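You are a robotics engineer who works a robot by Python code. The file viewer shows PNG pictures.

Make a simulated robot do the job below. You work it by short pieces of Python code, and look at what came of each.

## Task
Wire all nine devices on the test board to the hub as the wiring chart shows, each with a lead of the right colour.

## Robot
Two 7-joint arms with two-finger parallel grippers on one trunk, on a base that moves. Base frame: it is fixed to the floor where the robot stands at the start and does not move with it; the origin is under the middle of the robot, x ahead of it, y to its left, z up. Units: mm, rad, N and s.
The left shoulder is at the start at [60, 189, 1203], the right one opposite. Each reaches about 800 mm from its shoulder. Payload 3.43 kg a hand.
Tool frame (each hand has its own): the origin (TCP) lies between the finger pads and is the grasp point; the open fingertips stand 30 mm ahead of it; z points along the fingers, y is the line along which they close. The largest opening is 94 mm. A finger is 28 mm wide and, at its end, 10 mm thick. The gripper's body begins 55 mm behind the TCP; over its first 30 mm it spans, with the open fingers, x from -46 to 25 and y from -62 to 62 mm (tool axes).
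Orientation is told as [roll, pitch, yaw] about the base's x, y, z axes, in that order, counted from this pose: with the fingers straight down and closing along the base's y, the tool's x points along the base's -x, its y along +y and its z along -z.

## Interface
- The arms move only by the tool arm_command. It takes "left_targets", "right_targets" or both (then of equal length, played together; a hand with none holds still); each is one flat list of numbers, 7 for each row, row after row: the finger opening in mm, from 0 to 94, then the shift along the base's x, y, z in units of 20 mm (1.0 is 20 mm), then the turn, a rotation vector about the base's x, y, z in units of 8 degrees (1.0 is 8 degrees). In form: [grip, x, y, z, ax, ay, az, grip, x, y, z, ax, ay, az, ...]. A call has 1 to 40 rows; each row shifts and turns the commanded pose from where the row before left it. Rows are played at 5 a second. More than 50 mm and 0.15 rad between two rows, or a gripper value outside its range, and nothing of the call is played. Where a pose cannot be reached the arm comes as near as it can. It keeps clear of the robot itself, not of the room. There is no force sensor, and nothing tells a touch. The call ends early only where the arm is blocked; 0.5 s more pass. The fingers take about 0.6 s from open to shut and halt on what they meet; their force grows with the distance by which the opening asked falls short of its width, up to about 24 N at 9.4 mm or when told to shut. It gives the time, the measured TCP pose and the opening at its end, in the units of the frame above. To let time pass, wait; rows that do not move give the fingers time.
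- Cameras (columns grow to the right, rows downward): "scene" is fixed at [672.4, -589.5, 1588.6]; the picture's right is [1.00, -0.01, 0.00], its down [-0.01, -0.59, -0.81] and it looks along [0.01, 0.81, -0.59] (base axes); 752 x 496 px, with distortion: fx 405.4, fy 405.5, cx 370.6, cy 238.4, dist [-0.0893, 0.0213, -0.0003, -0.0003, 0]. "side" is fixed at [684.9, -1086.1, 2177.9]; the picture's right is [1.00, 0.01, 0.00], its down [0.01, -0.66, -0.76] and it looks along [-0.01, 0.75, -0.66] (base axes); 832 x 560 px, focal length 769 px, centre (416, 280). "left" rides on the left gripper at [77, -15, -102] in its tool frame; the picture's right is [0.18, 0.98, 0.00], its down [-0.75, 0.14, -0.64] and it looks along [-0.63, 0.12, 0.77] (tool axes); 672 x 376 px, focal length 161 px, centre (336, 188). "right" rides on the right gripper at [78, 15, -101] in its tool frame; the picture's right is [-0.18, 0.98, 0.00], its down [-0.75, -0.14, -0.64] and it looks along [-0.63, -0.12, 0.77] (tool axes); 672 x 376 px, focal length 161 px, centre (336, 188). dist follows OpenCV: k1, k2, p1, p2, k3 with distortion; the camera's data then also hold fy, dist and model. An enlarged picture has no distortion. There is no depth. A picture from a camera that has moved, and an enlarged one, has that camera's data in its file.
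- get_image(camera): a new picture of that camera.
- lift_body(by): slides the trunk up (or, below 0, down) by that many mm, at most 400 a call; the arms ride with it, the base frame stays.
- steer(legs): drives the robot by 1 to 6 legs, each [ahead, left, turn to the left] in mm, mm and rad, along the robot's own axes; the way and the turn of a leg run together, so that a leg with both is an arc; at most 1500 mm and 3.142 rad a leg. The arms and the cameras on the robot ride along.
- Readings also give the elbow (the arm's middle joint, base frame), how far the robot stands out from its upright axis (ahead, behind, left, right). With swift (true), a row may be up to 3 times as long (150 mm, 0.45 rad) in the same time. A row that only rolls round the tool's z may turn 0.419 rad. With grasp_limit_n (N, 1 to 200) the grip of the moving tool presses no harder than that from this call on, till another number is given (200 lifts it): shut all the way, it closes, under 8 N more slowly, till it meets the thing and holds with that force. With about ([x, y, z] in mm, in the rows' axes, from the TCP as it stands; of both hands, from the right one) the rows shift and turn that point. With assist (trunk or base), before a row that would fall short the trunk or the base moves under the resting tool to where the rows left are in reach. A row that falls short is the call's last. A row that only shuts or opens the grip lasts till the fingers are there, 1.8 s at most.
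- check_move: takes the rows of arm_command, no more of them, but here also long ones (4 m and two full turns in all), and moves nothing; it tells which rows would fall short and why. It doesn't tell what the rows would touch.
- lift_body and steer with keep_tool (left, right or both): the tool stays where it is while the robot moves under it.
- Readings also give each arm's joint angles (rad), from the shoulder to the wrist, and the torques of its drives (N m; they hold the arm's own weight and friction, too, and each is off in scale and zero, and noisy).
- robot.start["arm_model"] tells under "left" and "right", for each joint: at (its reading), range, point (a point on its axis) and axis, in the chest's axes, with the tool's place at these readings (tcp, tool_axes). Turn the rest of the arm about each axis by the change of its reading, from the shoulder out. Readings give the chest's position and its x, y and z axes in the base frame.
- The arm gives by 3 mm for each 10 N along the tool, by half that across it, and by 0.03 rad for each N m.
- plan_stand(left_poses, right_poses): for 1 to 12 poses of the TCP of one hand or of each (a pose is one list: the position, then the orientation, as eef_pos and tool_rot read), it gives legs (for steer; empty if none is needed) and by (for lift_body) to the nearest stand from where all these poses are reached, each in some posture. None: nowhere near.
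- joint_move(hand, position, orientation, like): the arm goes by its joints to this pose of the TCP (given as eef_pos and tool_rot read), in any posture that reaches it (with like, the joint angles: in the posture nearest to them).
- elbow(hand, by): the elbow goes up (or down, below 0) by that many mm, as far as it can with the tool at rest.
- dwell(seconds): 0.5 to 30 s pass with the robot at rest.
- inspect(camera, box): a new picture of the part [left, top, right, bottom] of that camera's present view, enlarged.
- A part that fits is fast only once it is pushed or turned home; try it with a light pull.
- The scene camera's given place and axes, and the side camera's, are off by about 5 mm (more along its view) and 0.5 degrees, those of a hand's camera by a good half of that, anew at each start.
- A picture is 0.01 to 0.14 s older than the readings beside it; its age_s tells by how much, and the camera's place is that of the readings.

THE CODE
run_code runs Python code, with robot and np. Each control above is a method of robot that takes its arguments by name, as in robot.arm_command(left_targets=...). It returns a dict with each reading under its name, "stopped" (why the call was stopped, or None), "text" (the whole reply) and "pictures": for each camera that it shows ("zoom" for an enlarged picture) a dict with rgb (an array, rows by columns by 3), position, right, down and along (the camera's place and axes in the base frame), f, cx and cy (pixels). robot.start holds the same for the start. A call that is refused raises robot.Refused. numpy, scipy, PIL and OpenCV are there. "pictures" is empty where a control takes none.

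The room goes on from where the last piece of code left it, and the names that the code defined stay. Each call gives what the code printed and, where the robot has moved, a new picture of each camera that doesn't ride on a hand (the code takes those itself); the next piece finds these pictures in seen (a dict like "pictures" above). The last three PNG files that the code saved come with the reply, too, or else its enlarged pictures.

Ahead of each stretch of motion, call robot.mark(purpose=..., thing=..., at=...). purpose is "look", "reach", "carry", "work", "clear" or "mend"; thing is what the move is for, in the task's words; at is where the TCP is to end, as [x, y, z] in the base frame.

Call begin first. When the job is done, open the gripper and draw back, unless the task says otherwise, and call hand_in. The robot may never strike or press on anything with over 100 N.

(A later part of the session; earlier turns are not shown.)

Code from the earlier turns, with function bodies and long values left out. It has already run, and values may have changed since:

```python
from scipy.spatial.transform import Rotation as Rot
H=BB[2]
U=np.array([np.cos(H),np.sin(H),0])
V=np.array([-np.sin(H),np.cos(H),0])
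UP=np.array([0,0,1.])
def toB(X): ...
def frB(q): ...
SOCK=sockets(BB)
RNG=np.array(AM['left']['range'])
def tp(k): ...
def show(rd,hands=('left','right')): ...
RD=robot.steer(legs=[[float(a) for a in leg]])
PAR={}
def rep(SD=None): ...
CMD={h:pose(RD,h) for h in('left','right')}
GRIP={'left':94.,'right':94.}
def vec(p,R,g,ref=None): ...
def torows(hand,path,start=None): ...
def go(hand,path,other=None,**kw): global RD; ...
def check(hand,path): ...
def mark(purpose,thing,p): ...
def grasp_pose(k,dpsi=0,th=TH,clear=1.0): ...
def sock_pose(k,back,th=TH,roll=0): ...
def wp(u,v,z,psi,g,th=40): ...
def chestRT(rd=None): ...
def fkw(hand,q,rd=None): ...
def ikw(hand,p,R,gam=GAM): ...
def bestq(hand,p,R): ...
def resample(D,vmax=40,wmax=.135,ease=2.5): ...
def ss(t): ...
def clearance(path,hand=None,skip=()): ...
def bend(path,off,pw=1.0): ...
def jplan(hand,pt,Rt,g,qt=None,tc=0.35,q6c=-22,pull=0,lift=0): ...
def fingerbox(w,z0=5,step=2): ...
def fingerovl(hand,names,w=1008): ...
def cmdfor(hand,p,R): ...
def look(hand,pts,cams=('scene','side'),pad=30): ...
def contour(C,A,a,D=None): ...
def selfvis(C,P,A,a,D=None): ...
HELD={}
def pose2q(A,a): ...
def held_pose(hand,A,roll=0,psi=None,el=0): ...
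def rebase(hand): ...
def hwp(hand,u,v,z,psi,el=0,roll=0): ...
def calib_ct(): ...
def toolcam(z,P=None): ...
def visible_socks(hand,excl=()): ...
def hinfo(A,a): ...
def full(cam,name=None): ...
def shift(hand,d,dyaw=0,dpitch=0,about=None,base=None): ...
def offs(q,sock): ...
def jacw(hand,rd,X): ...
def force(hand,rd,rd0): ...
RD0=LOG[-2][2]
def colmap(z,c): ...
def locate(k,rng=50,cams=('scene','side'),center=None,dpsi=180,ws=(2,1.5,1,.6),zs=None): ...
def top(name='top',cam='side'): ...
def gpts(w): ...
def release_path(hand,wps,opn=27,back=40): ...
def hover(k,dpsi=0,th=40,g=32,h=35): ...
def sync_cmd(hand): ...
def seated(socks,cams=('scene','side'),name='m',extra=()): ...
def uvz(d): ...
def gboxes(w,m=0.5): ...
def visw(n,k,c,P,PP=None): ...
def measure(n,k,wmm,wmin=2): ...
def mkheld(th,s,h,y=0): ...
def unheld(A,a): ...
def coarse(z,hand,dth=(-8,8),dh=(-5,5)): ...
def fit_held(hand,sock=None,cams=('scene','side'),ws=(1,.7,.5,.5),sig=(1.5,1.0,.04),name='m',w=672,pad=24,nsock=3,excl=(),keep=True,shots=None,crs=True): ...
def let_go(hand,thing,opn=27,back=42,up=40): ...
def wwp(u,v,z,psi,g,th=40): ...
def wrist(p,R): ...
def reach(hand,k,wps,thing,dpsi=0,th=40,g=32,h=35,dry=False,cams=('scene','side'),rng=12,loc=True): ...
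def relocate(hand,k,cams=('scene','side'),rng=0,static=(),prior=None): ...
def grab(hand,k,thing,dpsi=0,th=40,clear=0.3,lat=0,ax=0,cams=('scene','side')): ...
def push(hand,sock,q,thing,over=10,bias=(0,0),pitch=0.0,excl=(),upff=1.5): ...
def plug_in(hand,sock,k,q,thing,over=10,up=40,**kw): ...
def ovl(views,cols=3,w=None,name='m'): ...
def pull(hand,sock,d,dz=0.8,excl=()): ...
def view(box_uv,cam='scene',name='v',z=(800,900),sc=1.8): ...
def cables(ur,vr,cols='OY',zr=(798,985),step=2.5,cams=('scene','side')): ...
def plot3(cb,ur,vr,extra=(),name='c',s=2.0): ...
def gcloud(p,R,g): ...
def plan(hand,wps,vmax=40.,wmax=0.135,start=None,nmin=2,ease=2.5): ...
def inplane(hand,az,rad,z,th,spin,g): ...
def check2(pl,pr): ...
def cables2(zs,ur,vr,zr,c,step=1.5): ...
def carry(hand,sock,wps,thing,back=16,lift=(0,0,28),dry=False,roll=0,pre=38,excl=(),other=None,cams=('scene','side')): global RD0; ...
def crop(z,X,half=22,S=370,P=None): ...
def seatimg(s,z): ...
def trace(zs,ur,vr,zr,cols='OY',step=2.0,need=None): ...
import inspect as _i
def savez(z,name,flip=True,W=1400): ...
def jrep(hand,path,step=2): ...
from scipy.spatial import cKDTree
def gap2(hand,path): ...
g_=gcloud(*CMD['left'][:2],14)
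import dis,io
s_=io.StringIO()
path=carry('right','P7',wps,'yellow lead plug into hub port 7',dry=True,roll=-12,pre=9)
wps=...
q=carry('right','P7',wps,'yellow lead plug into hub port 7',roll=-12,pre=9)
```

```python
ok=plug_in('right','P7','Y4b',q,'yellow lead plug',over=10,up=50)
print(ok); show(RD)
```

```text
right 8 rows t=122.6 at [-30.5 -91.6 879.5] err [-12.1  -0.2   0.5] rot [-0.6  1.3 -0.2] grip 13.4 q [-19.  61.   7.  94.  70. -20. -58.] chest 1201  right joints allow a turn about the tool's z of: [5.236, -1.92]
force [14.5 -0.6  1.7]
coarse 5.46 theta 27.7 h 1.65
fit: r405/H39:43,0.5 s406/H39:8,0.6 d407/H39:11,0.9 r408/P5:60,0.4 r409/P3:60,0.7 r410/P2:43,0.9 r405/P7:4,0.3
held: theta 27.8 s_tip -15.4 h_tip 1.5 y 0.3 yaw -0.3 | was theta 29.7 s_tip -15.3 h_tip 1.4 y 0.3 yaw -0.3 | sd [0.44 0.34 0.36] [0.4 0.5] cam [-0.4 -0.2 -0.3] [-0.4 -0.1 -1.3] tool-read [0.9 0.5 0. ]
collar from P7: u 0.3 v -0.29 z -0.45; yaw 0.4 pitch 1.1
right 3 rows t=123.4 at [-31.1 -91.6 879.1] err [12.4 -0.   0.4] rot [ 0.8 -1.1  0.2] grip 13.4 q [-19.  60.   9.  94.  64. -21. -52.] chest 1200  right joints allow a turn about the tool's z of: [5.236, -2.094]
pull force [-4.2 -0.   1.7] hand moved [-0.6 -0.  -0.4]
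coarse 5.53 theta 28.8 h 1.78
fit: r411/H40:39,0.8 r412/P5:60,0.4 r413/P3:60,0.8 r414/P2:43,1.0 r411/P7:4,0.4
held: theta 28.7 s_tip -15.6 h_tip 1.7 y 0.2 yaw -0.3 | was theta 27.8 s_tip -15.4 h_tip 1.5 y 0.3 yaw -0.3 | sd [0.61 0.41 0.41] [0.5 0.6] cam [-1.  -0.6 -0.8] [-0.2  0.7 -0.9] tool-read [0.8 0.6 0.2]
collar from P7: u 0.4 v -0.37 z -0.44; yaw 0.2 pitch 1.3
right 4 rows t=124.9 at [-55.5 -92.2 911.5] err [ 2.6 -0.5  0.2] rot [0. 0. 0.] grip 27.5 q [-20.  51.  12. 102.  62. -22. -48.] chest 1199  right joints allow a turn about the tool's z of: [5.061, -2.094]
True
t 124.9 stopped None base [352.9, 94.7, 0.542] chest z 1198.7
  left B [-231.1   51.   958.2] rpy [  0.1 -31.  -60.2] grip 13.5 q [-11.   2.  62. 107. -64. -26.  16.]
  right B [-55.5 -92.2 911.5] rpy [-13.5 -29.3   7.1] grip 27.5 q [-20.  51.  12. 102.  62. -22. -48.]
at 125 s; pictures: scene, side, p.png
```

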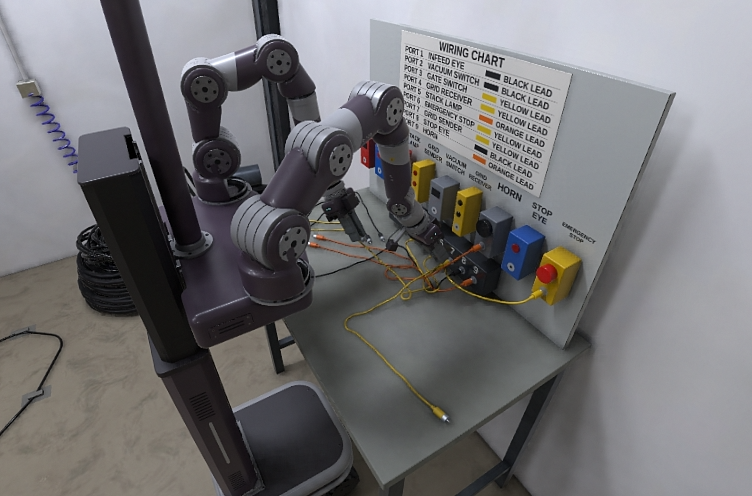

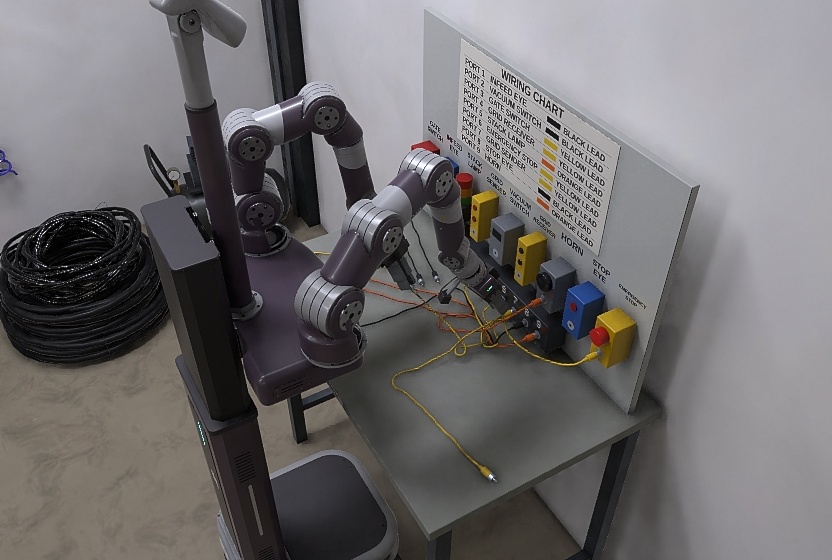

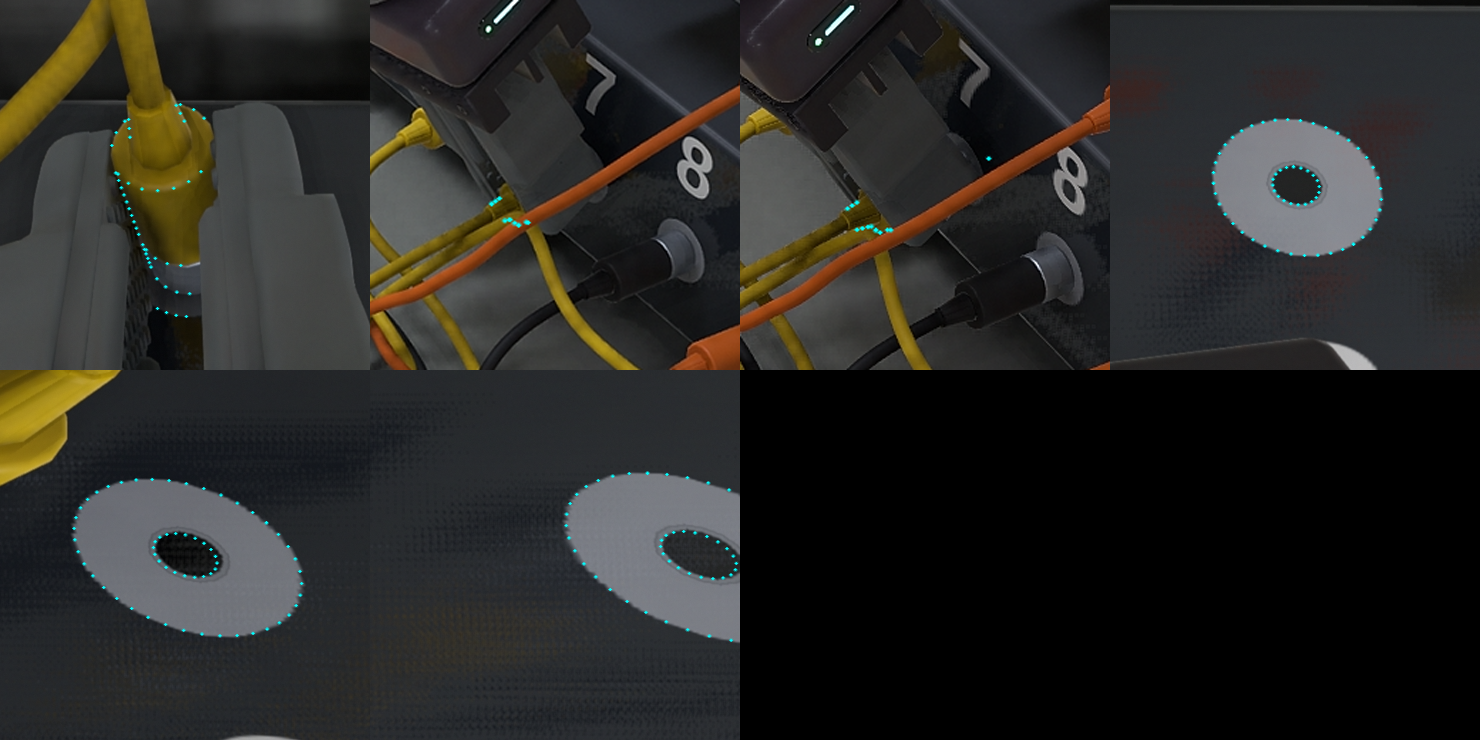

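```python
def gap_paths(pl,pr):
    n=max(len(pl),len(pr)); out=[]
    for i in range(n):
        a=pl[min(i,len(pl)-1)]; b=pr[min(i,len(pr)-1)]
        out.append(int(cKDTree(gcloud(a[0],a[1],max(a[2],14))).query(gcloud(b[0],b[1],max(b[2],14)))[0].min()))
    return out
def carry_path(hand,sock,wps,back=16,roll=0,pre=38,lift=None):
    rl=np.radians(roll); p,R=CMD[hand]
    end=held_pose(hand,SOCK[sock]-back*U,rl); near=held_pose(hand,SOCK[sock]-(back+0.6*pre)*U+0.5*UP,rl)
    first=[] if lift is None else [(p+lift[0]*U+lift[1]*V+lift[2]*UP,R,0)]
    return plan(hand,first+wps+[(*near,0),(*end,0)])
def hold(hand,n): return [(CMD[hand][0],CMD[hand][1],GRIP[hand])]*n
def measure_at(hand,sock,cams=('scene','side'),excl=()):
    global RD0
    RD0=RD
    q=fit_held(hand,sock,sig=(0.5,0.6,0.02),excl=(sock,)+tuple(excl),cams=cams)
    print('track',uvz(HELD[hand+'_tool'][0]-CMD[hand][0]).round(1)); return q
pr_=plan('right',[wp(-115,-105,975,5,30,33),wp(-190,-185,990,30,30,36),wp(-235,-250,975,62,30,38)])
pl_=hold('left',6)+carry_path('left','D6',[hwp('left',-150,-35,960,-30)])
print(len(pr_),len(pl_)); jrep('right',pr_); jrep('left',pl_[5:])
print(gap_paths(pl_,pr_)); print(clearance(pl_,'left')); print(clearance(pr_,'right'))
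```

```text
13 18
0 tcp [-62. -92. 917.] wr [-166.  -61. 1092.] cam [-180.  -69.  963.] [-20.  36.  40.  85.  71. -19. -58.]
2 tcp [-98. -99. 964.] wr [-207. -103. 1138.] cam [-219.  -92. 1009.] [-16.  23.  39. 102.  26. -17. -16.]
4 tcp [-153. -137.  985.] wr [-266. -163. 1154.] cam [-274. -150. 1025.] [ -6.  13.  41. 117.  -9. -27.   2.]
6 tcp [-185. -178.  990.] wr [-291. -234. 1156.] cam [-300. -221. 1028.] [ 11.   9.  45. 120. -44. -31.   7.]
8 tcp [-212. -213.  988.] wr [-303. -295. 1152.] cam [-313. -284. 1023.] [ 25.  11.  44. 119. -75. -35.  10.]
10 tcp [-231. -241.  980.] wr [-300. -345. 1142.] cam [-312. -335. 1014.] [  35.   17.   41.  114. -101.  -39.   13.]
12 tcp [-235. -250.  975.] wr [-294. -361. 1137.] cam [-306. -352. 1008.] [  37.   18.   43.  109. -110.  -41.   15.]
12 tcp [-235. -250.  975.] wr [-294. -361. 1137.] cam [-306. -352. 1008.] [  37.   18.   43.  109. -110.  -41.   15.]
0 tcp [-230.   52.  958.] wr [-283.  144. 1133.] cam [-302.  147. 1006.] [-10.  13.  48. 115. -56. -29.   6.]
2 tcp [-224.   39.  965.] wr [-285.  125. 1141.] cam [-305.  127. 1013.] [-14.  14.  44. 118. -45. -28.   5.]
4 tcp [-200.    6.  980.] wr [-280.   75. 1156.] cam [-300.   72. 1028.] [-25.  13.  42. 115. -23. -22.   7.]
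6 tcp [-168.  -29.  990.] wr [-263.   19. 1165.] cam [-281.   12. 1037.] [-33.  20.  33. 111.  12. -15.  -6.]
8 tcp [-132.  -65.  996.] wr [-235.  -42. 1171.] cam [-251.  -53. 1043.] [-38.  24.  34.  96.  79. -13. -56.]
10 tcp [ -76.  -98. 1000.] wr [-182.  -97. 1176.] cam [-194. -112. 1048.] [-40.  35.  28.  78. 123. -23. -90.]
12 tcp [ -47.  -98. 1000.] wr [-153.  -97. 1175.] cam [-166. -112. 1047.] [ -38.   39.   27.   71.  130.  -24. -100.]
12 tcp [ -47.  -98. 1000.] wr [-153.  -97. 1175.] cam [-166. -112. 1047.] [ -38.   39.   27.   71.  130.  -24. -100.]
[75, 83, 103, 112, 138, 157, 172, 171, 166, 167, 173, 168, 152, 139, 125, 108, 116, 118]
finger-dev6 16@17; body-dev6 38@17; body-horn 50@17; finger-dev7 51@17; finger-dev5 51@17; of 18
finger-plugP7 27@0; finger-plugP6 31@0; finger-hub 35@0; finger-plugP8 35@0; finger-dev6 47@0; of 13
at 125 s; pictures: none, as the robot has not moved
```

```python
print(np.round(np.degrees(np.array(RNG['left'] if isinstance(RNG,dict) else RNG))).tolist())
def carry_path(hand,sock,wps,back=16,roll=0,pre=38,lift=None,**kw):
    rl=np.radians(roll); p,R=CMD[hand]
    end=held_pose(hand,SOCK[sock]-back*U,rl); near=held_pose(hand,SOCK[sock]-(back+0.6*pre)*U+0.5*UP,rl)
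    first=[] if lift is None else [(p+lift[0]*U+lift[1]*V+lift[2]*UP,R,0)]
    return plan(hand,first+wps+[(*near,0),(*end,0)],**kw)
pl_=hold('left',4)+carry_path('left','D6',[hwp('left',-150,-35,960,-30)],vmax=30,wmax=0.12)
print(gap_paths(pl_,pr_))
ext=pl_+[(*held_pose('left',SOCK['D6']+8*U,0),0)]
print(check2(ext,pr_)['text'][:300] if not isinstance(check2(ext,pr_),str) else check2(ext,pr_))
```

```text
[[-129.0, 129.0], [-18.0, 155.0], [-26.0, 95.0], [2.0, 147.0], [-164.0, 164.0], [-115.0, 55.0], [-172.0, 172.0]]
[75, 83, 103, 112, 134, 142, 141, 137, 141, 147, 148, 141, 135, 115, 110, 116, 118]
every row is in reach
at 125 s; pictures: scene, side
```

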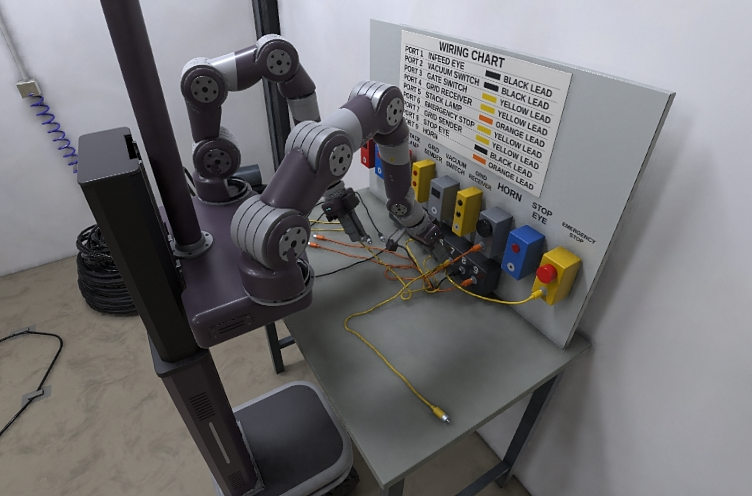

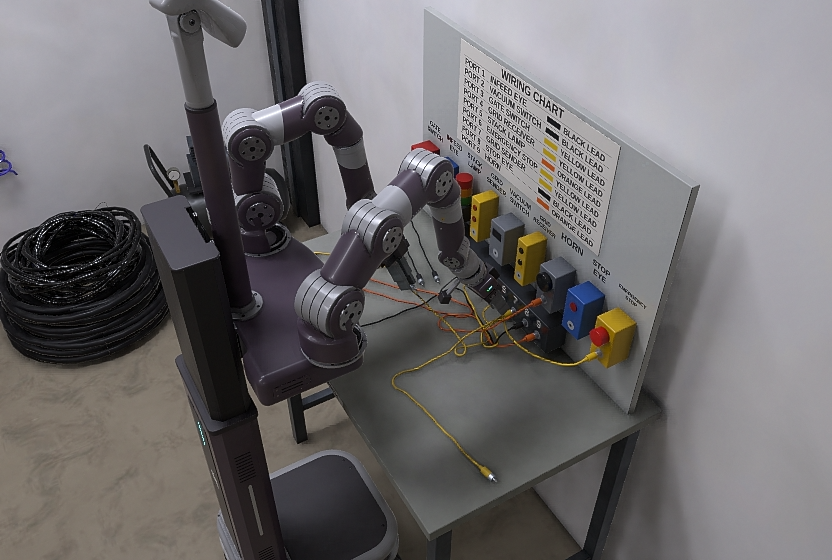

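```python
mark('carry','yellow lead plug into the grid receiver',held_pose('left',SOCK['D6'],0)[0])
go('left',pl_,other=pr_)
show(RD)
q=measure_at('left','D6'); full('left','a')
```

```text
left 17 rows t=129.2 at [ -44.4  -97.7 1000.8] err [2.5 0.4 1. ] rot [ 0.1 -0.  -0. ] grip 13.5 q [-38.  25.  67.  33. -34.  34.  62.] chest 1201  left joints allow a turn about the tool's z of: [4.538, -2.094] right joints allow a turn about the tool's z of: [2.967, -3.665]
t 129.2 stopped None base [352.9, 94.7, 0.542] chest z 1201.1
  left B [ -44.4  -97.7 1000.8] rpy [  0.1 -31.2  -0.4] grip 13.5 q [-38.  25.  67.  33. -34.  34.  62.]
  right B [-236.  -251.7  973.9] rpy [  0.2 -37.9  61.5] grip 29.3 q [  37.   30.   24.  122. -105.  -39.    7.]
coarse 6.45 theta 32.1 h 2.70
fit: l415/H41:35,0.6 s416/H41:0,-1.0 d417/H41:11,0.6 l418/D5:60,0.4 l419/D8:60,0.4 l420/D4:60,0.4 l415/D6:9,0.3
held: theta 31.7 s_tip -15.4 h_tip 2.6 y -0.0 yaw -0.2 | was theta 31.1 s_tip -15.4 h_tip 2.2 y 0.2 yaw 0.3 | sd [0.32 0.32 0.36] [0.4 0.6] cam [-0.  -0.7 -0.4] [0.6 0.3 1.5] tool-read [-2.8  1.1  1.8]
collar from D6: u -16.4 v 1.29 z 2.21; yaw -0.6 pitch -0.7
track [-0.3  1.5  2.8]
at 129 s; pictures: scene, side, m.png, a.png
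```

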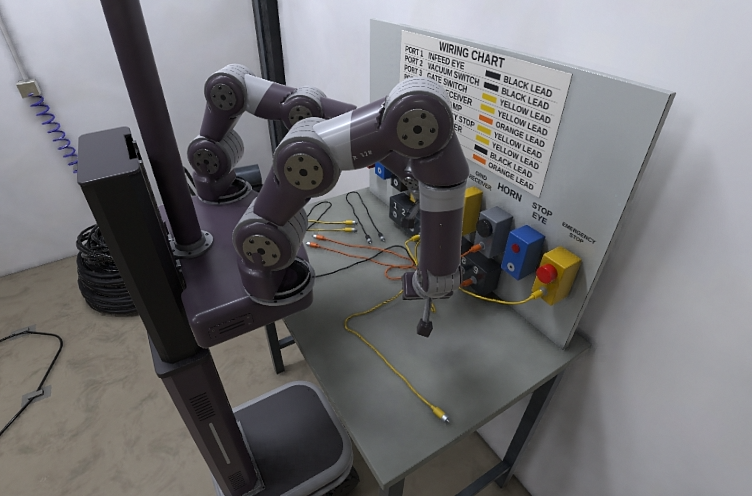

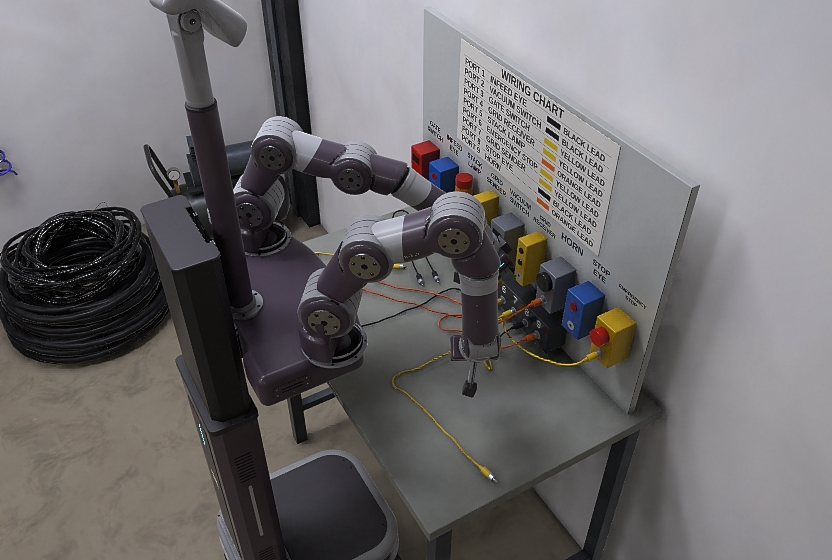

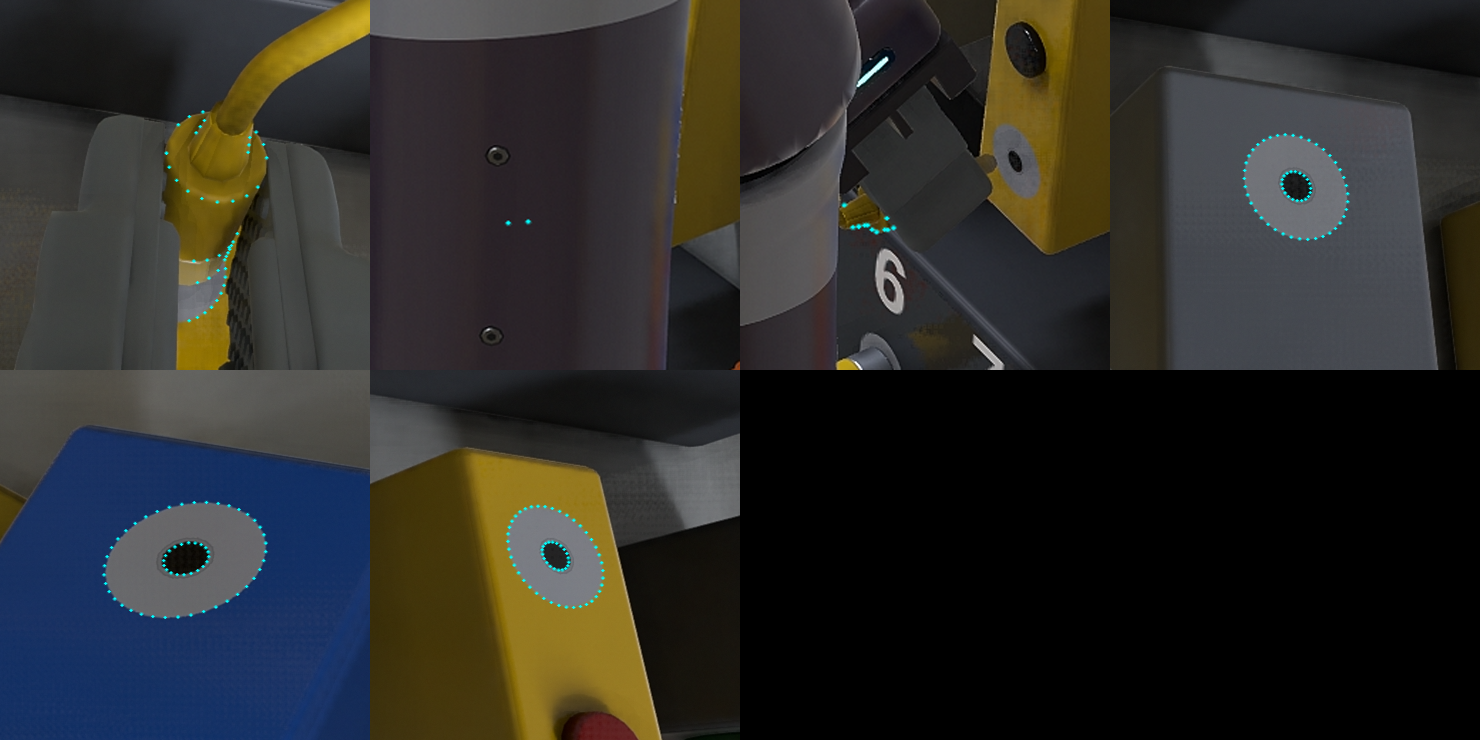

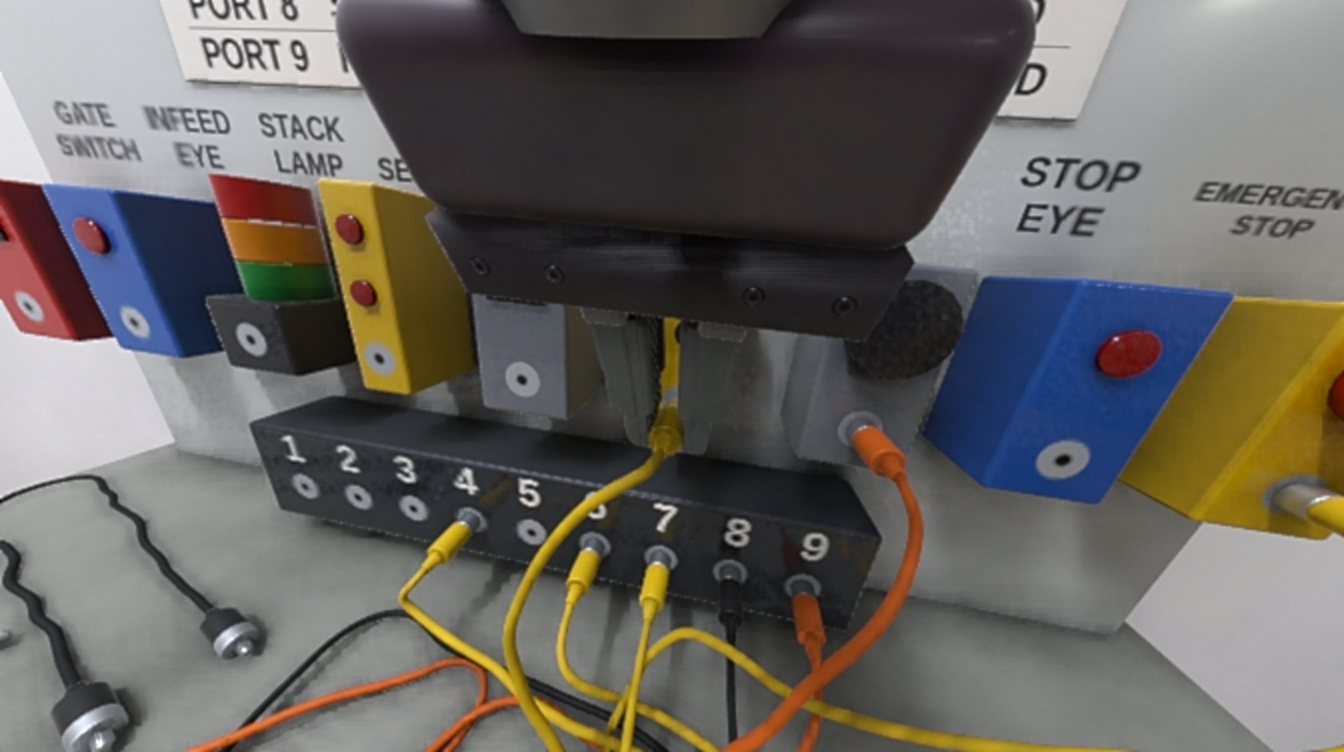

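```python
ok=plug_in('left','D6','Y2a',q,'yellow lead plug',over=10,up=30)
print(ok); show(RD)
```

```text
left 8 rows t=131.1 at [-29.7 -99.2 999. ] err [-8.9  0.4  1. ] rot [0.1 0.8 0.1] grip 13.5 q [-37.  32.  62.  30. -33.  36.  60.] chest 1202  left joints allow a turn about the tool's z of: [4.363, -2.094]
force [15.7 -3.6 -0.9]
coarse 6.56 theta 31.7 h 2.35
fit: l421/H42:35,0.7 s422/H42:0,-1.0 d423/H42:10,0.5 l424/D5:60,0.5 l425/D8:60,0.4 l426/P5:60,0.4 l421/D6:4,0.1
held: theta 31.3 s_tip -15.4 h_tip 2.4 y 0.0 yaw -0.2 | was theta 31.7 s_tip -15.4 h_tip 2.6 y -0.0 yaw -0.2 | sd [0.39 0.39 0.35] [0.4 0.6] cam [ 0.7 -0.3 -0.7] [0.4 0.4 0.9] tool-read [-0.9  1.   0.9]
collar from D6: u 0.1 v 0.24 z -0.19; yaw 0.2 pitch -0.3
left 3 rows t=132.1 at [-30.3 -98.9 997.9] err [3.5 0.8 0.7] rot [ 0.6 -0.6  0.2] grip 13.5 q [-37.  28.  65.  30. -36.  34.  64.] chest 1202  left joints allow a turn about the tool's z of: [4.538, -1.92]
pull force [-10.9  -2.8   0.4] hand moved [-0.6  0.4 -1.1]
coarse 6.55 theta 31.3 h 2.37
fit: l427/H43:36,0.4 l428/D5:60,0.5 l429/D8:60,0.4 l430/P5:60,0.4 l427/D6:4,0.1
held: theta 31.1 s_tip -15.3 h_tip 2.4 y 0.0 yaw -0.1 | was theta 31.3 s_tip -15.4 h_tip 2.4 y 0.0 yaw -0.2 | sd [0.52 0.47 0.37] [0.3 0.6] cam [ 0.8 -0.5 -1. ] [ 0.6 -0.   0.8] tool-read [-1.6  0.8  1.1]
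collar from D6: u -0.5 v 0.22 z -0.24; yaw 0.2 pitch 1.3
left 4 rows t=133.6 at [ -70.4  -99.9 1018.8] err [-0.2 -0.3  0.6] rot [ 0.  -0.1 -0.1] grip 26.8 q [-40.  17.  72.  36. -37.  35.  67.] chest 1201  left joints allow a turn about the tool's z of: [4.538, -1.92]
True
t 133.6 stopped None base [352.9, 94.7, 0.542] chest z 1201.0
  left B [ -70.4  -99.9 1018.8] rpy [ -0.1 -31.9   0.2] grip 26.8 q [-40.  17.  72.  36. -37.  35.  67.]
  right B [-235.6 -251.9  974.8] rpy [  0.3 -37.9  61.5] grip 29.3 q [  37.   30.   24.  122. -105.  -39.    8.]
at 134 s; pictures: scene, side, p.png
```

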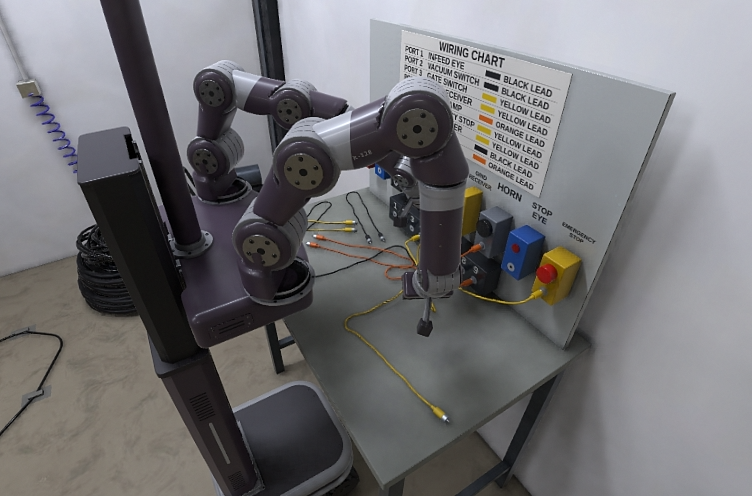

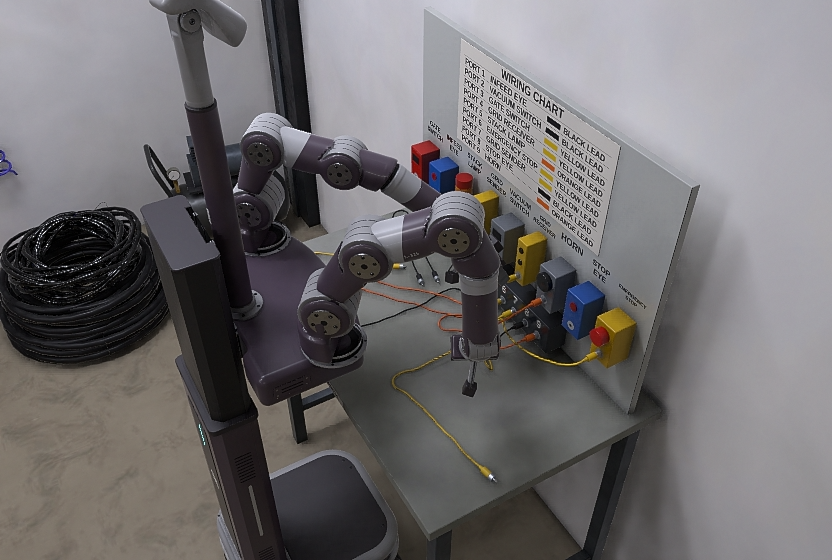

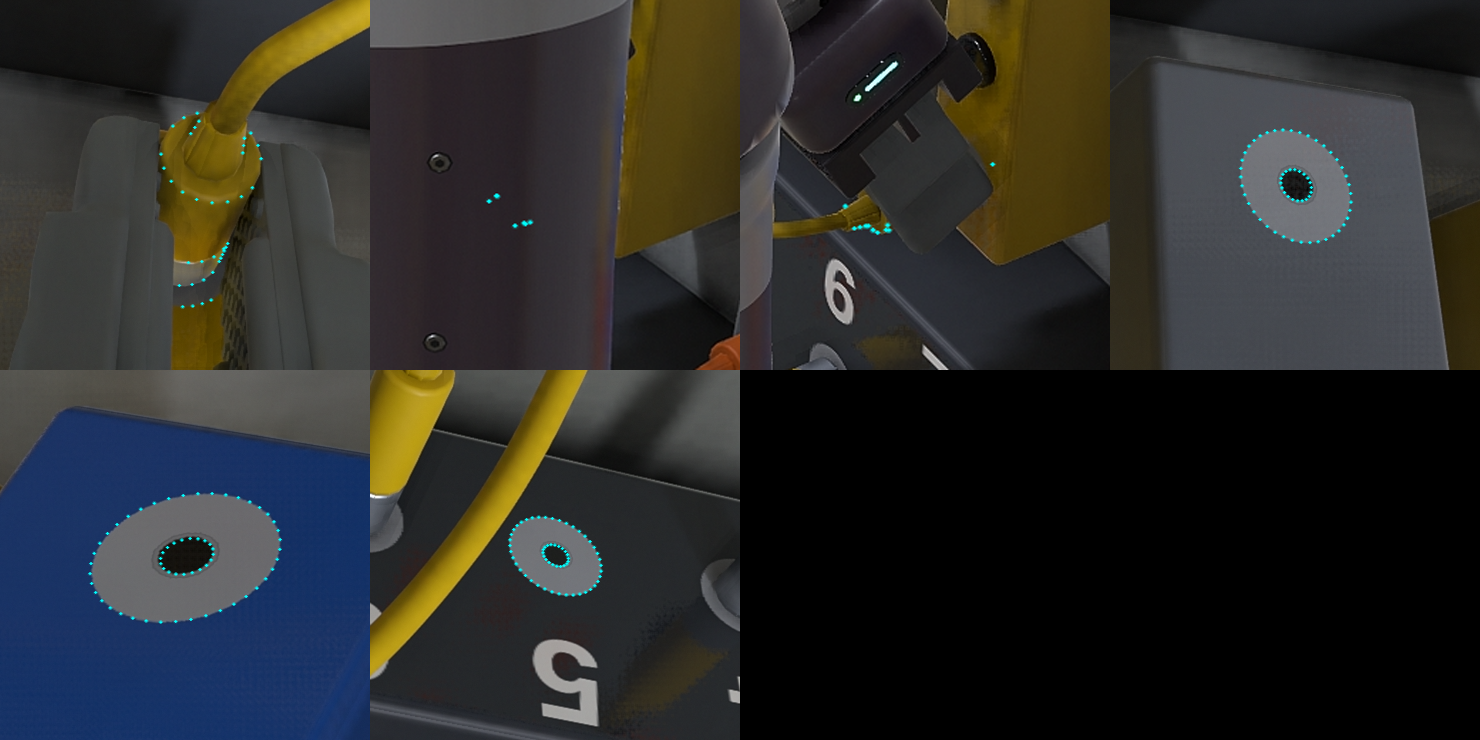

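```python
for k in ('Y1a','Y1b','O1a','O1b','B2a','B2b'):
    try: locate(k,rng=10,dpsi=15,cams=('scene',))
    except Exception as e: print(k,e)
view(((-450,0),(0,490)),cam='scene',name='a',sc=1.8); view(((-450,0),(0,490)),cam='side',name='b',sc=1.6); full('left','c')
```

```text
fit: 
Y1a score 16.7 [-123.6  253.7  805.2] [-13.7  -0.1] moved 13.3
fit: 
Y1b score 16.6 [-106.8  275.3  805.2] [-29.5  -0.4] moved 3.8
fit: 
O1a score 16.3 [-296.9  249.3  805.2] [130.8  -0.9] moved 2.0
fit: 
O1b score 16.4 [-262.1  274.8  805.2] [133.4  -1.2] moved 2.6
fit: 
B2a score 18.9 [-118.6  155.9  805.4] [-104.4    0.4] moved 0.4
fit: 
B2b score 19.2 [-75.8 144.8 805.4] [-104.3    0.4] moved 0.3
at 134 s; pictures: a.png, b.png, c.png
```

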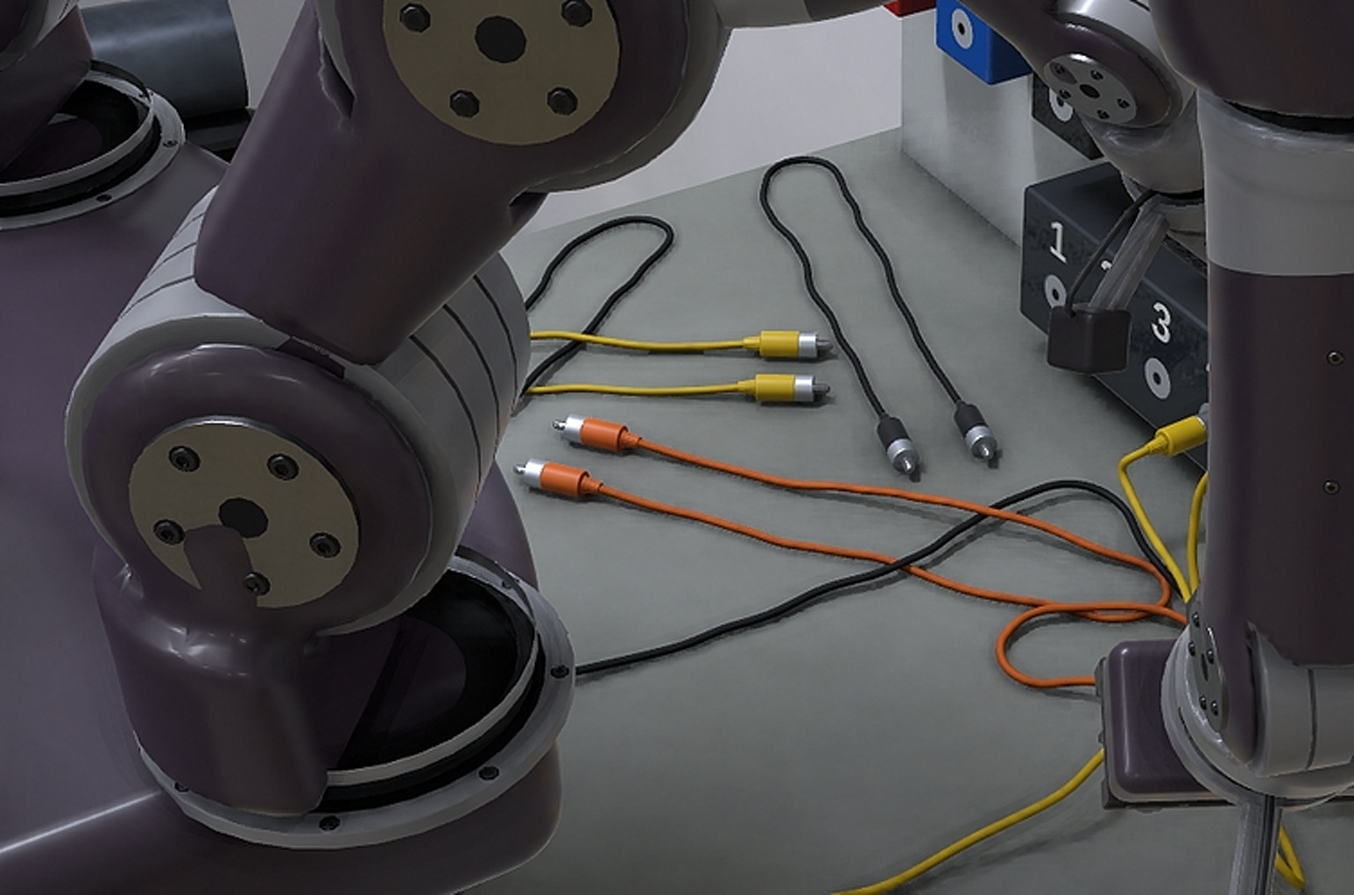

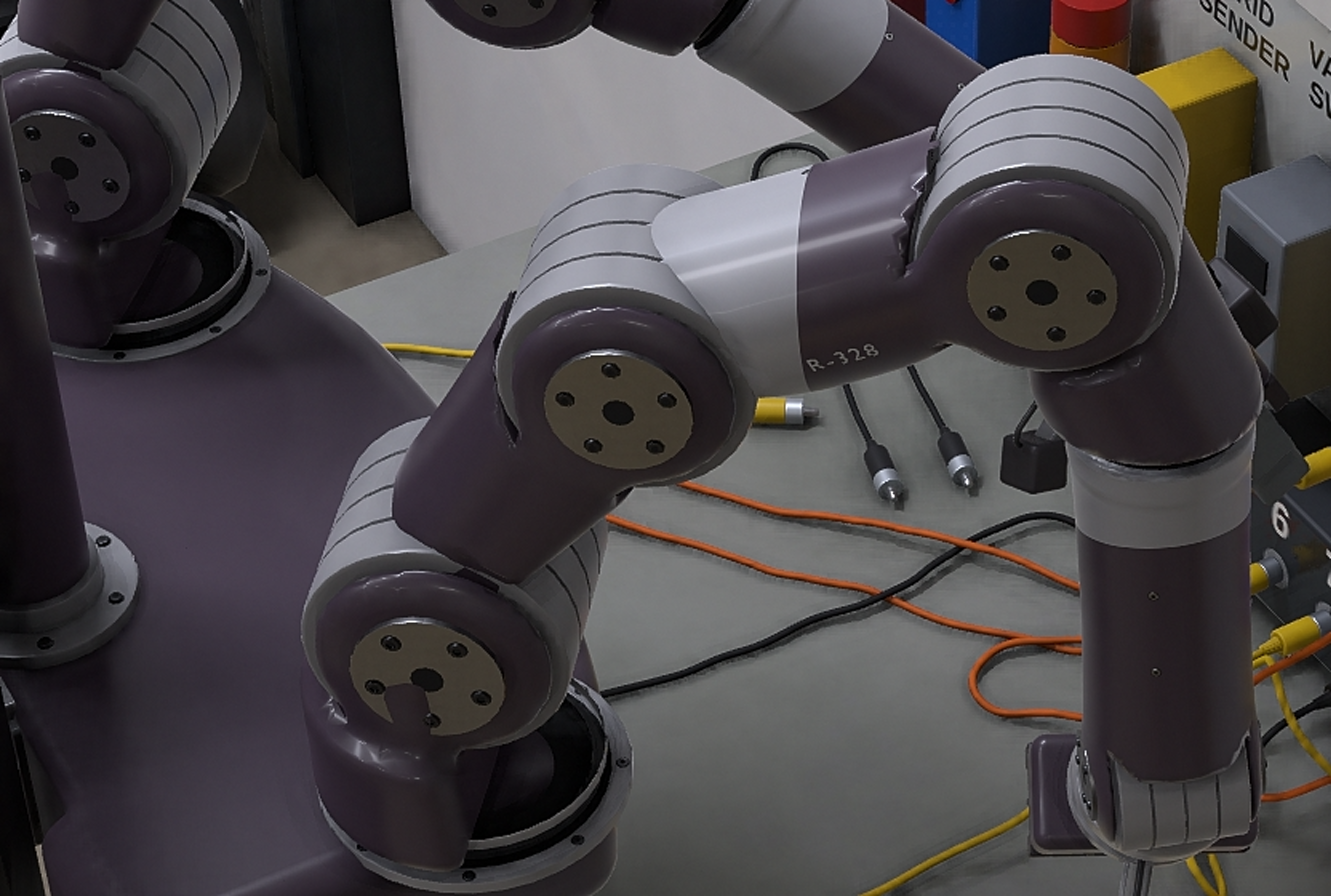

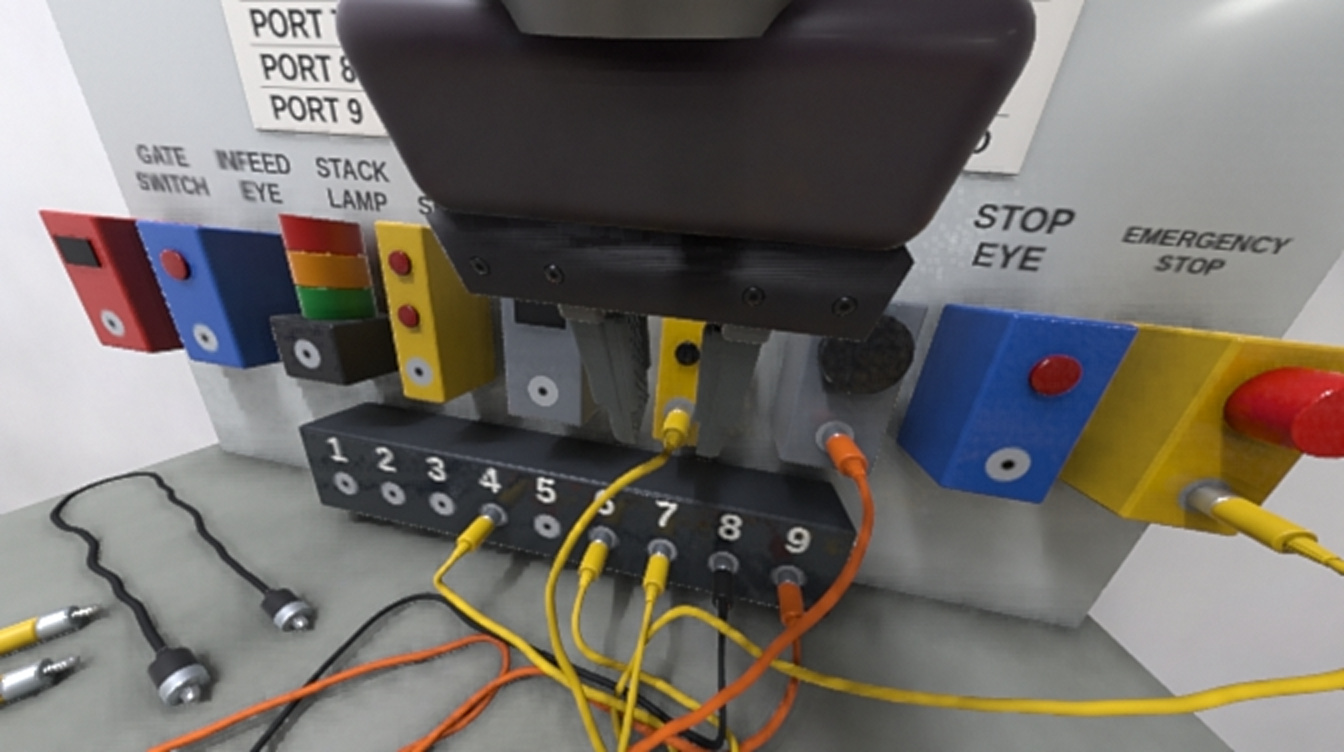

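```python
def setpar(k,u,v,psi,z=805.3): PAR[k]=np.array([*frB(np.array([u,v,z])),H+np.radians(psi),0.])
setpar('Y1a',-127.9,241.1,-33); setpar('Y1b',-104.5,278.4,-33); setpar('O1a',-295.7,250.8,129); setpar('O1b',-261.3,277.3,132)
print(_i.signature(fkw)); print([k for k in RD.keys()])
hv=hover('Y1b',0,34,28); qt=bestq('left',hv[0],hv[1]); print(np.round(np.degrees(qt)), np.round(toB(hv[0])), np.round(wrist(hv[0],hv[1])))
print(RD['left'] if 'left' in RD else None)
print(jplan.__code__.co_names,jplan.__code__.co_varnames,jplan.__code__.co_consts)
```

```text
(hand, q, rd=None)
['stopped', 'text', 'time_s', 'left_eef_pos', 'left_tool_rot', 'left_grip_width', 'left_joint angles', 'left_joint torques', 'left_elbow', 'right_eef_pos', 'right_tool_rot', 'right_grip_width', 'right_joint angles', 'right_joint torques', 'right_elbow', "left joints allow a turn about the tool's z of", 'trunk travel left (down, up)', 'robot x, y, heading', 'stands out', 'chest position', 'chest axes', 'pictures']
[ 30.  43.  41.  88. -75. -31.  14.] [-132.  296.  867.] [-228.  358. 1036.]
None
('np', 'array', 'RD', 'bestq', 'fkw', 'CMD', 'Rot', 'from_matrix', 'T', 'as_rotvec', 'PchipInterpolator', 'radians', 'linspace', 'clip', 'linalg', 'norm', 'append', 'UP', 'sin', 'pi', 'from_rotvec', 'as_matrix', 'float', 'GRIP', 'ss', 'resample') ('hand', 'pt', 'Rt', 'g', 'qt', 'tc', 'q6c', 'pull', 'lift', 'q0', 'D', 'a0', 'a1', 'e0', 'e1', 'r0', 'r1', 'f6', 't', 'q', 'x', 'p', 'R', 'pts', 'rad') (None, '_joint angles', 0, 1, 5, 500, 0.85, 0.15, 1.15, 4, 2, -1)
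at 134 s; pictures: none, as the robot has not moved
```

```python
q0=np.array(RD['left_joint angles'])
lin=[(*fkw('left',q0+(qt-q0)*t)[:2],28) for t in np.linspace(0,1,15)]
for i,(p,R,g) in enumerate(lin):
    t=i/14; z_=R[:,2]
    print(i,np.round(toB(p)),'theta',round(np.degrees(np.arccos(-z_[2]))),'dir',round(np.degrees(np.arctan2(z_@V,z_@U))),np.round(np.degrees(q0+(qt-q0)*t)))
print(clearance(lin,'left'))
pl_=jplan('left',hv[0],hv[1],28,qt=qt,tc=0.6,q6c=-15)
for i,(p,R,g) in enumerate(pl_):
    z_=R[:,2]; print(i,np.round(toB(p)),'theta',round(np.degrees(np.arccos(-z_[2]))),'dir',round(np.degrees(np.arctan2(z_@V,z_@U))))
print(clearance(pl_,'left'))
```

```text
0 [ -71. -102. 1020.] theta 32 dir 0 [-40.  17.  72.  36. -37.  35.  67.]
1 [ -48.  -67. 1006.] theta 33 dir 2 [-35.  19.  70.  40. -39.  30.  63.]
2 [-29. -30. 993.] theta 33 dir 3 [-30.  21.  67.  44. -42.  26.  60.]
3 [-16.   7. 979.] theta 33 dir 3 [-25.  23.  65.  47. -45.  21.  56.]
4 [ -7.  44. 965.] theta 32 dir 3 [-20.  25.  63.  51. -48.  16.  52.]
5 [ -3.  80. 951.] theta 32 dir 2 [-15.  26.  61.  55. -50.  11.  48.]
6 [ -4. 115. 938.] theta 31 dir 1 [-10.  28.  59.  58. -53.   7.  44.]
7 [ -9. 148. 924.] theta 30 dir -1 [ -5.  30.  56.  62. -56.   2.  41.]
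8 [-19. 179. 912.] theta 30 dir -4 [  0.  32.  54.  66. -59.  -3.  37.]
9 [-32. 207. 900.] theta 29 dir -8 [  5.  34.  52.  69. -61.  -8.  33.]
10 [-48. 232. 890.] theta 29 dir -13 [ 10.  36.  50.  73. -64. -12.  29.]
11 [-66. 253. 881.] theta 29 dir -18 [ 15.  38.  48.  77. -67. -17.  25.]
12 [-87. 271. 874.] theta 30 dir -23 [ 20.  39.  45.  80. -70. -22.  22.]
13 [-109.  286.  870.] theta 32 dir -28 [ 25.  41.  43.  84. -72. -27.  18.]
14 [-131.  296.  867.] theta 34 dir -33 [ 30.  43.  41.  88. -75. -31.  14.]
finger-hub 0@7; finger-dev3 0@7; finger-dev4 0@4; finger-dev5 0@2; body-dev3 0@7; of 15
0 [ -65.  -95. 1016.] theta 32 dir -1
1 [ -50.  -80. 1007.] theta 32 dir -4
2 [-29. -52. 994.] theta 33 dir -8
3 [-12. -21. 982.] theta 34 dir -11
4 [  1.  12. 971.] theta 36 dir -13
5 [  9.  47. 961.] theta 37 dir -14
6 [ 13.  83. 951.] theta 38 dir -14
7 [ 13. 119. 942.] theta 39 dir -14
8 [  8. 155. 931.] theta 39 dir -13
9 [ -4. 189. 920.] theta 39 dir -14
10 [-22. 219. 908.] theta 38 dir -16
11 [-45. 245. 896.] theta 37 dir -19
12 [-73. 268. 884.] theta 36 dir -23
13 [-104.  285.  874.] theta 35 dir -28
14 [-125.  294.  868.] theta 34 dir -32
15 [-132.  296.  867.] theta 34 dir -33
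finger-hub 0@9; finger-dev3 0@8; finger-dev4 0@5; finger-dev5 0@2; finger-dev6 0@2; of 16
at 134 s; pictures: none, as the robot has not moved
```

```python
def probeB(hand,path):
    p,R,g=path[-1]; out=[]
    for s_ in (1,-1):
        ext=list(path)+[(p,R@Rot.from_rotvec([0,0,s_*a]).as_matrix(),g) for a in (0.6,1.2)]
        t=robot.check_move(**{hand+'_targets':torows(hand,ext)})['text']
        out.append('ok' if 'every row' in t else t[:90])
    return out
cands={
 'plain':[wp(-125,-60,1020,-8,28,33),wp(-150,130,960,-22,28,34),hv],
 'inplane':[wp(-130,-85,1025,-25,28,36),wp(-175,20,1000,-18,28,42),wp(-160,190,940,-15,28,40),hv],
 'inplane2':[wp(-140,-80,1020,-22,28,38),wp(-200,40,985,-14,28,44),wp(-175,200,925,-18,28,40),hv],
 'early':[wp(-135,-70,1020,-25,28,36),wp(-165,60,985,-33,28,38),wp(-150,210,925,-33,28,36),hv],
}
for n_,w_ in cands.items():
    pth=plan('left',w_); print(n_,len(pth),probeB('left',pth),clearance(pth,'left'))
```

```text
plain 14 ['left hand would fall short: row 7, 8, 9, 10, 11, 12, 13, 14, 15, 16 (row 7: joint 2, 5 at ', 'left hand would fall short: row 7, 8, 9, 10, 11, 12, 13, 14, 15, 16 (row 7: joint 2, 5 at '] finger-plugD6 21@0; finger-table 36@13; finger-dev6 46@0; finger-dev5 62@0; finger-dev7 64@0; of 14
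inplane 17 ['left hand would fall short: row 9, 10, 11, 12, 13, 14, 15, 16, 17, 18, 19 (row 9: joint 5,', 'left hand would fall short: row 9, 10, 11, 12, 13, 14, 15, 16, 17, 18, 19 (row 9: joint 5,'] finger-plugD6 19@0; finger-table 36@16; finger-dev6 41@0; finger-dev7 58@0; finger-horn 60@0; of 17
inplane2 17 ['left hand would fall short: row 9, 10, 11, 12, 13, 14, 15, 16, 17, 18, 19 (row 9: joint 2,', 'left hand would fall short: row 9, 10, 11, 12, 13, 14, 15, 16, 17, 18, 19 (row 9: joint 2,'] finger-plugD6 19@0; body-trunk 28@8; finger-table 36@16; finger-dev6 42@0; finger-dev7 59@0; of 17
early 16 ['ok', 'ok'] finger-plugD6 19@0; finger-table 36@15; finger-dev6 43@0; finger-dev7 59@0; finger-horn 61@0; of 16
at 134 s; pictures: scene, side
```

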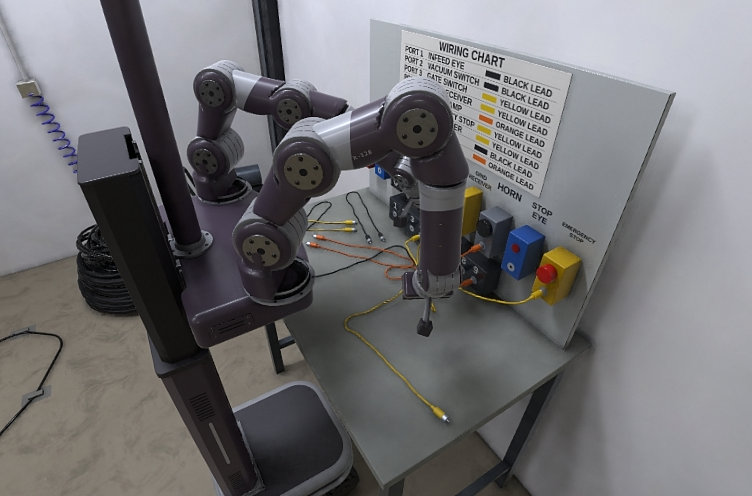

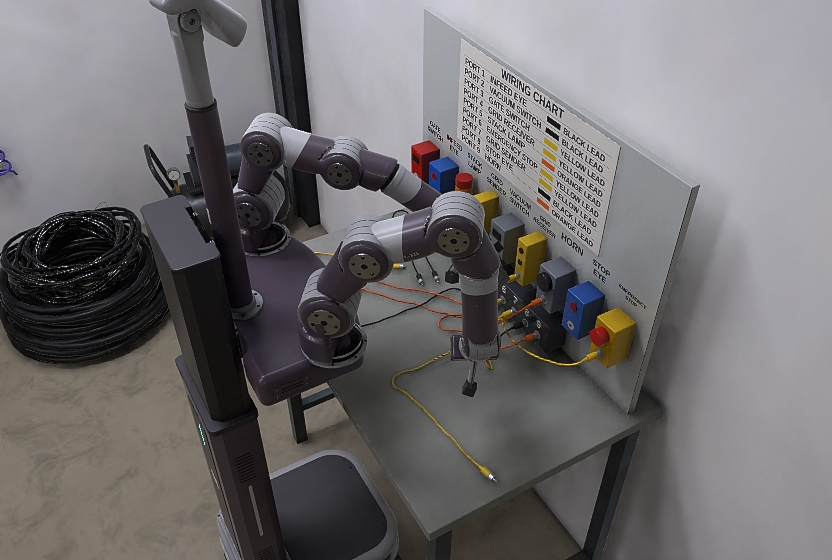

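```python
for a1,a2,t1,t2 in [(-20,-30,36,38),(-25,-28,36,38),(-25,-38,36,38),(-30,-40,36,38),(-25,-33,33,34),(-25,-33,39,42),(-30,-38,33,34),(-18,-33,34,35),(-30,-45,36,36)]:
    pth=plan('left',[wp(-135,-70,1020,a1,28,t1),wp(-165,60,985,a2,28,t2),wp(-150,210,925,-34,28,36),hv])
    print((a1,a2,t1,t2),len(pth),probeB('left',pth))
```

```text
(-20, -30, 36, 38) 16 ['left hand would fall short: row 7, 8, 9, 10, 11, 12, 13, 14, 15, 16, 17, 18 (row 7: joint ', 'left hand would fall short: row 7, 8, 9, 10, 11, 12, 13, 14, 15, 16, 17, 18 (row 7: joint ']
(-25, -28, 36, 38) 16 ['left hand would fall short: row 7, 8, 9, 10, 11, 12, 13, 14, 15, 16, 17, 18 (row 7: joint ', 'left hand would fall short: row 7, 8, 9, 10, 11, 12, 13, 14, 15, 16, 17, 18 (row 7: joint ']
(-25, -38, 36, 38) 16 ['ok', 'ok']
(-30, -40, 36, 38) 17 ['ok', 'ok']
(-25, -33, 33, 34) 16 ['ok', 'ok']
(-25, -33, 39, 42) 16 ['left hand would fall short: row 6, 7, 8, 9, 10, 11, 12, 13, 14, 15, 16, 17, 18 (row 6: joi', 'left hand would fall short: row 6, 7, 8, 9, 10, 11, 12, 13, 14, 15, 16, 17, 18 (row 6: joi']
(-30, -38, 33, 34) 17 ['ok', 'ok']
(-18, -33, 34, 35) 16 ['ok', 'ok']
(-30, -45, 36, 36) 17 ['ok', 'ok']
at 134 s; pictures: scene, side
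```

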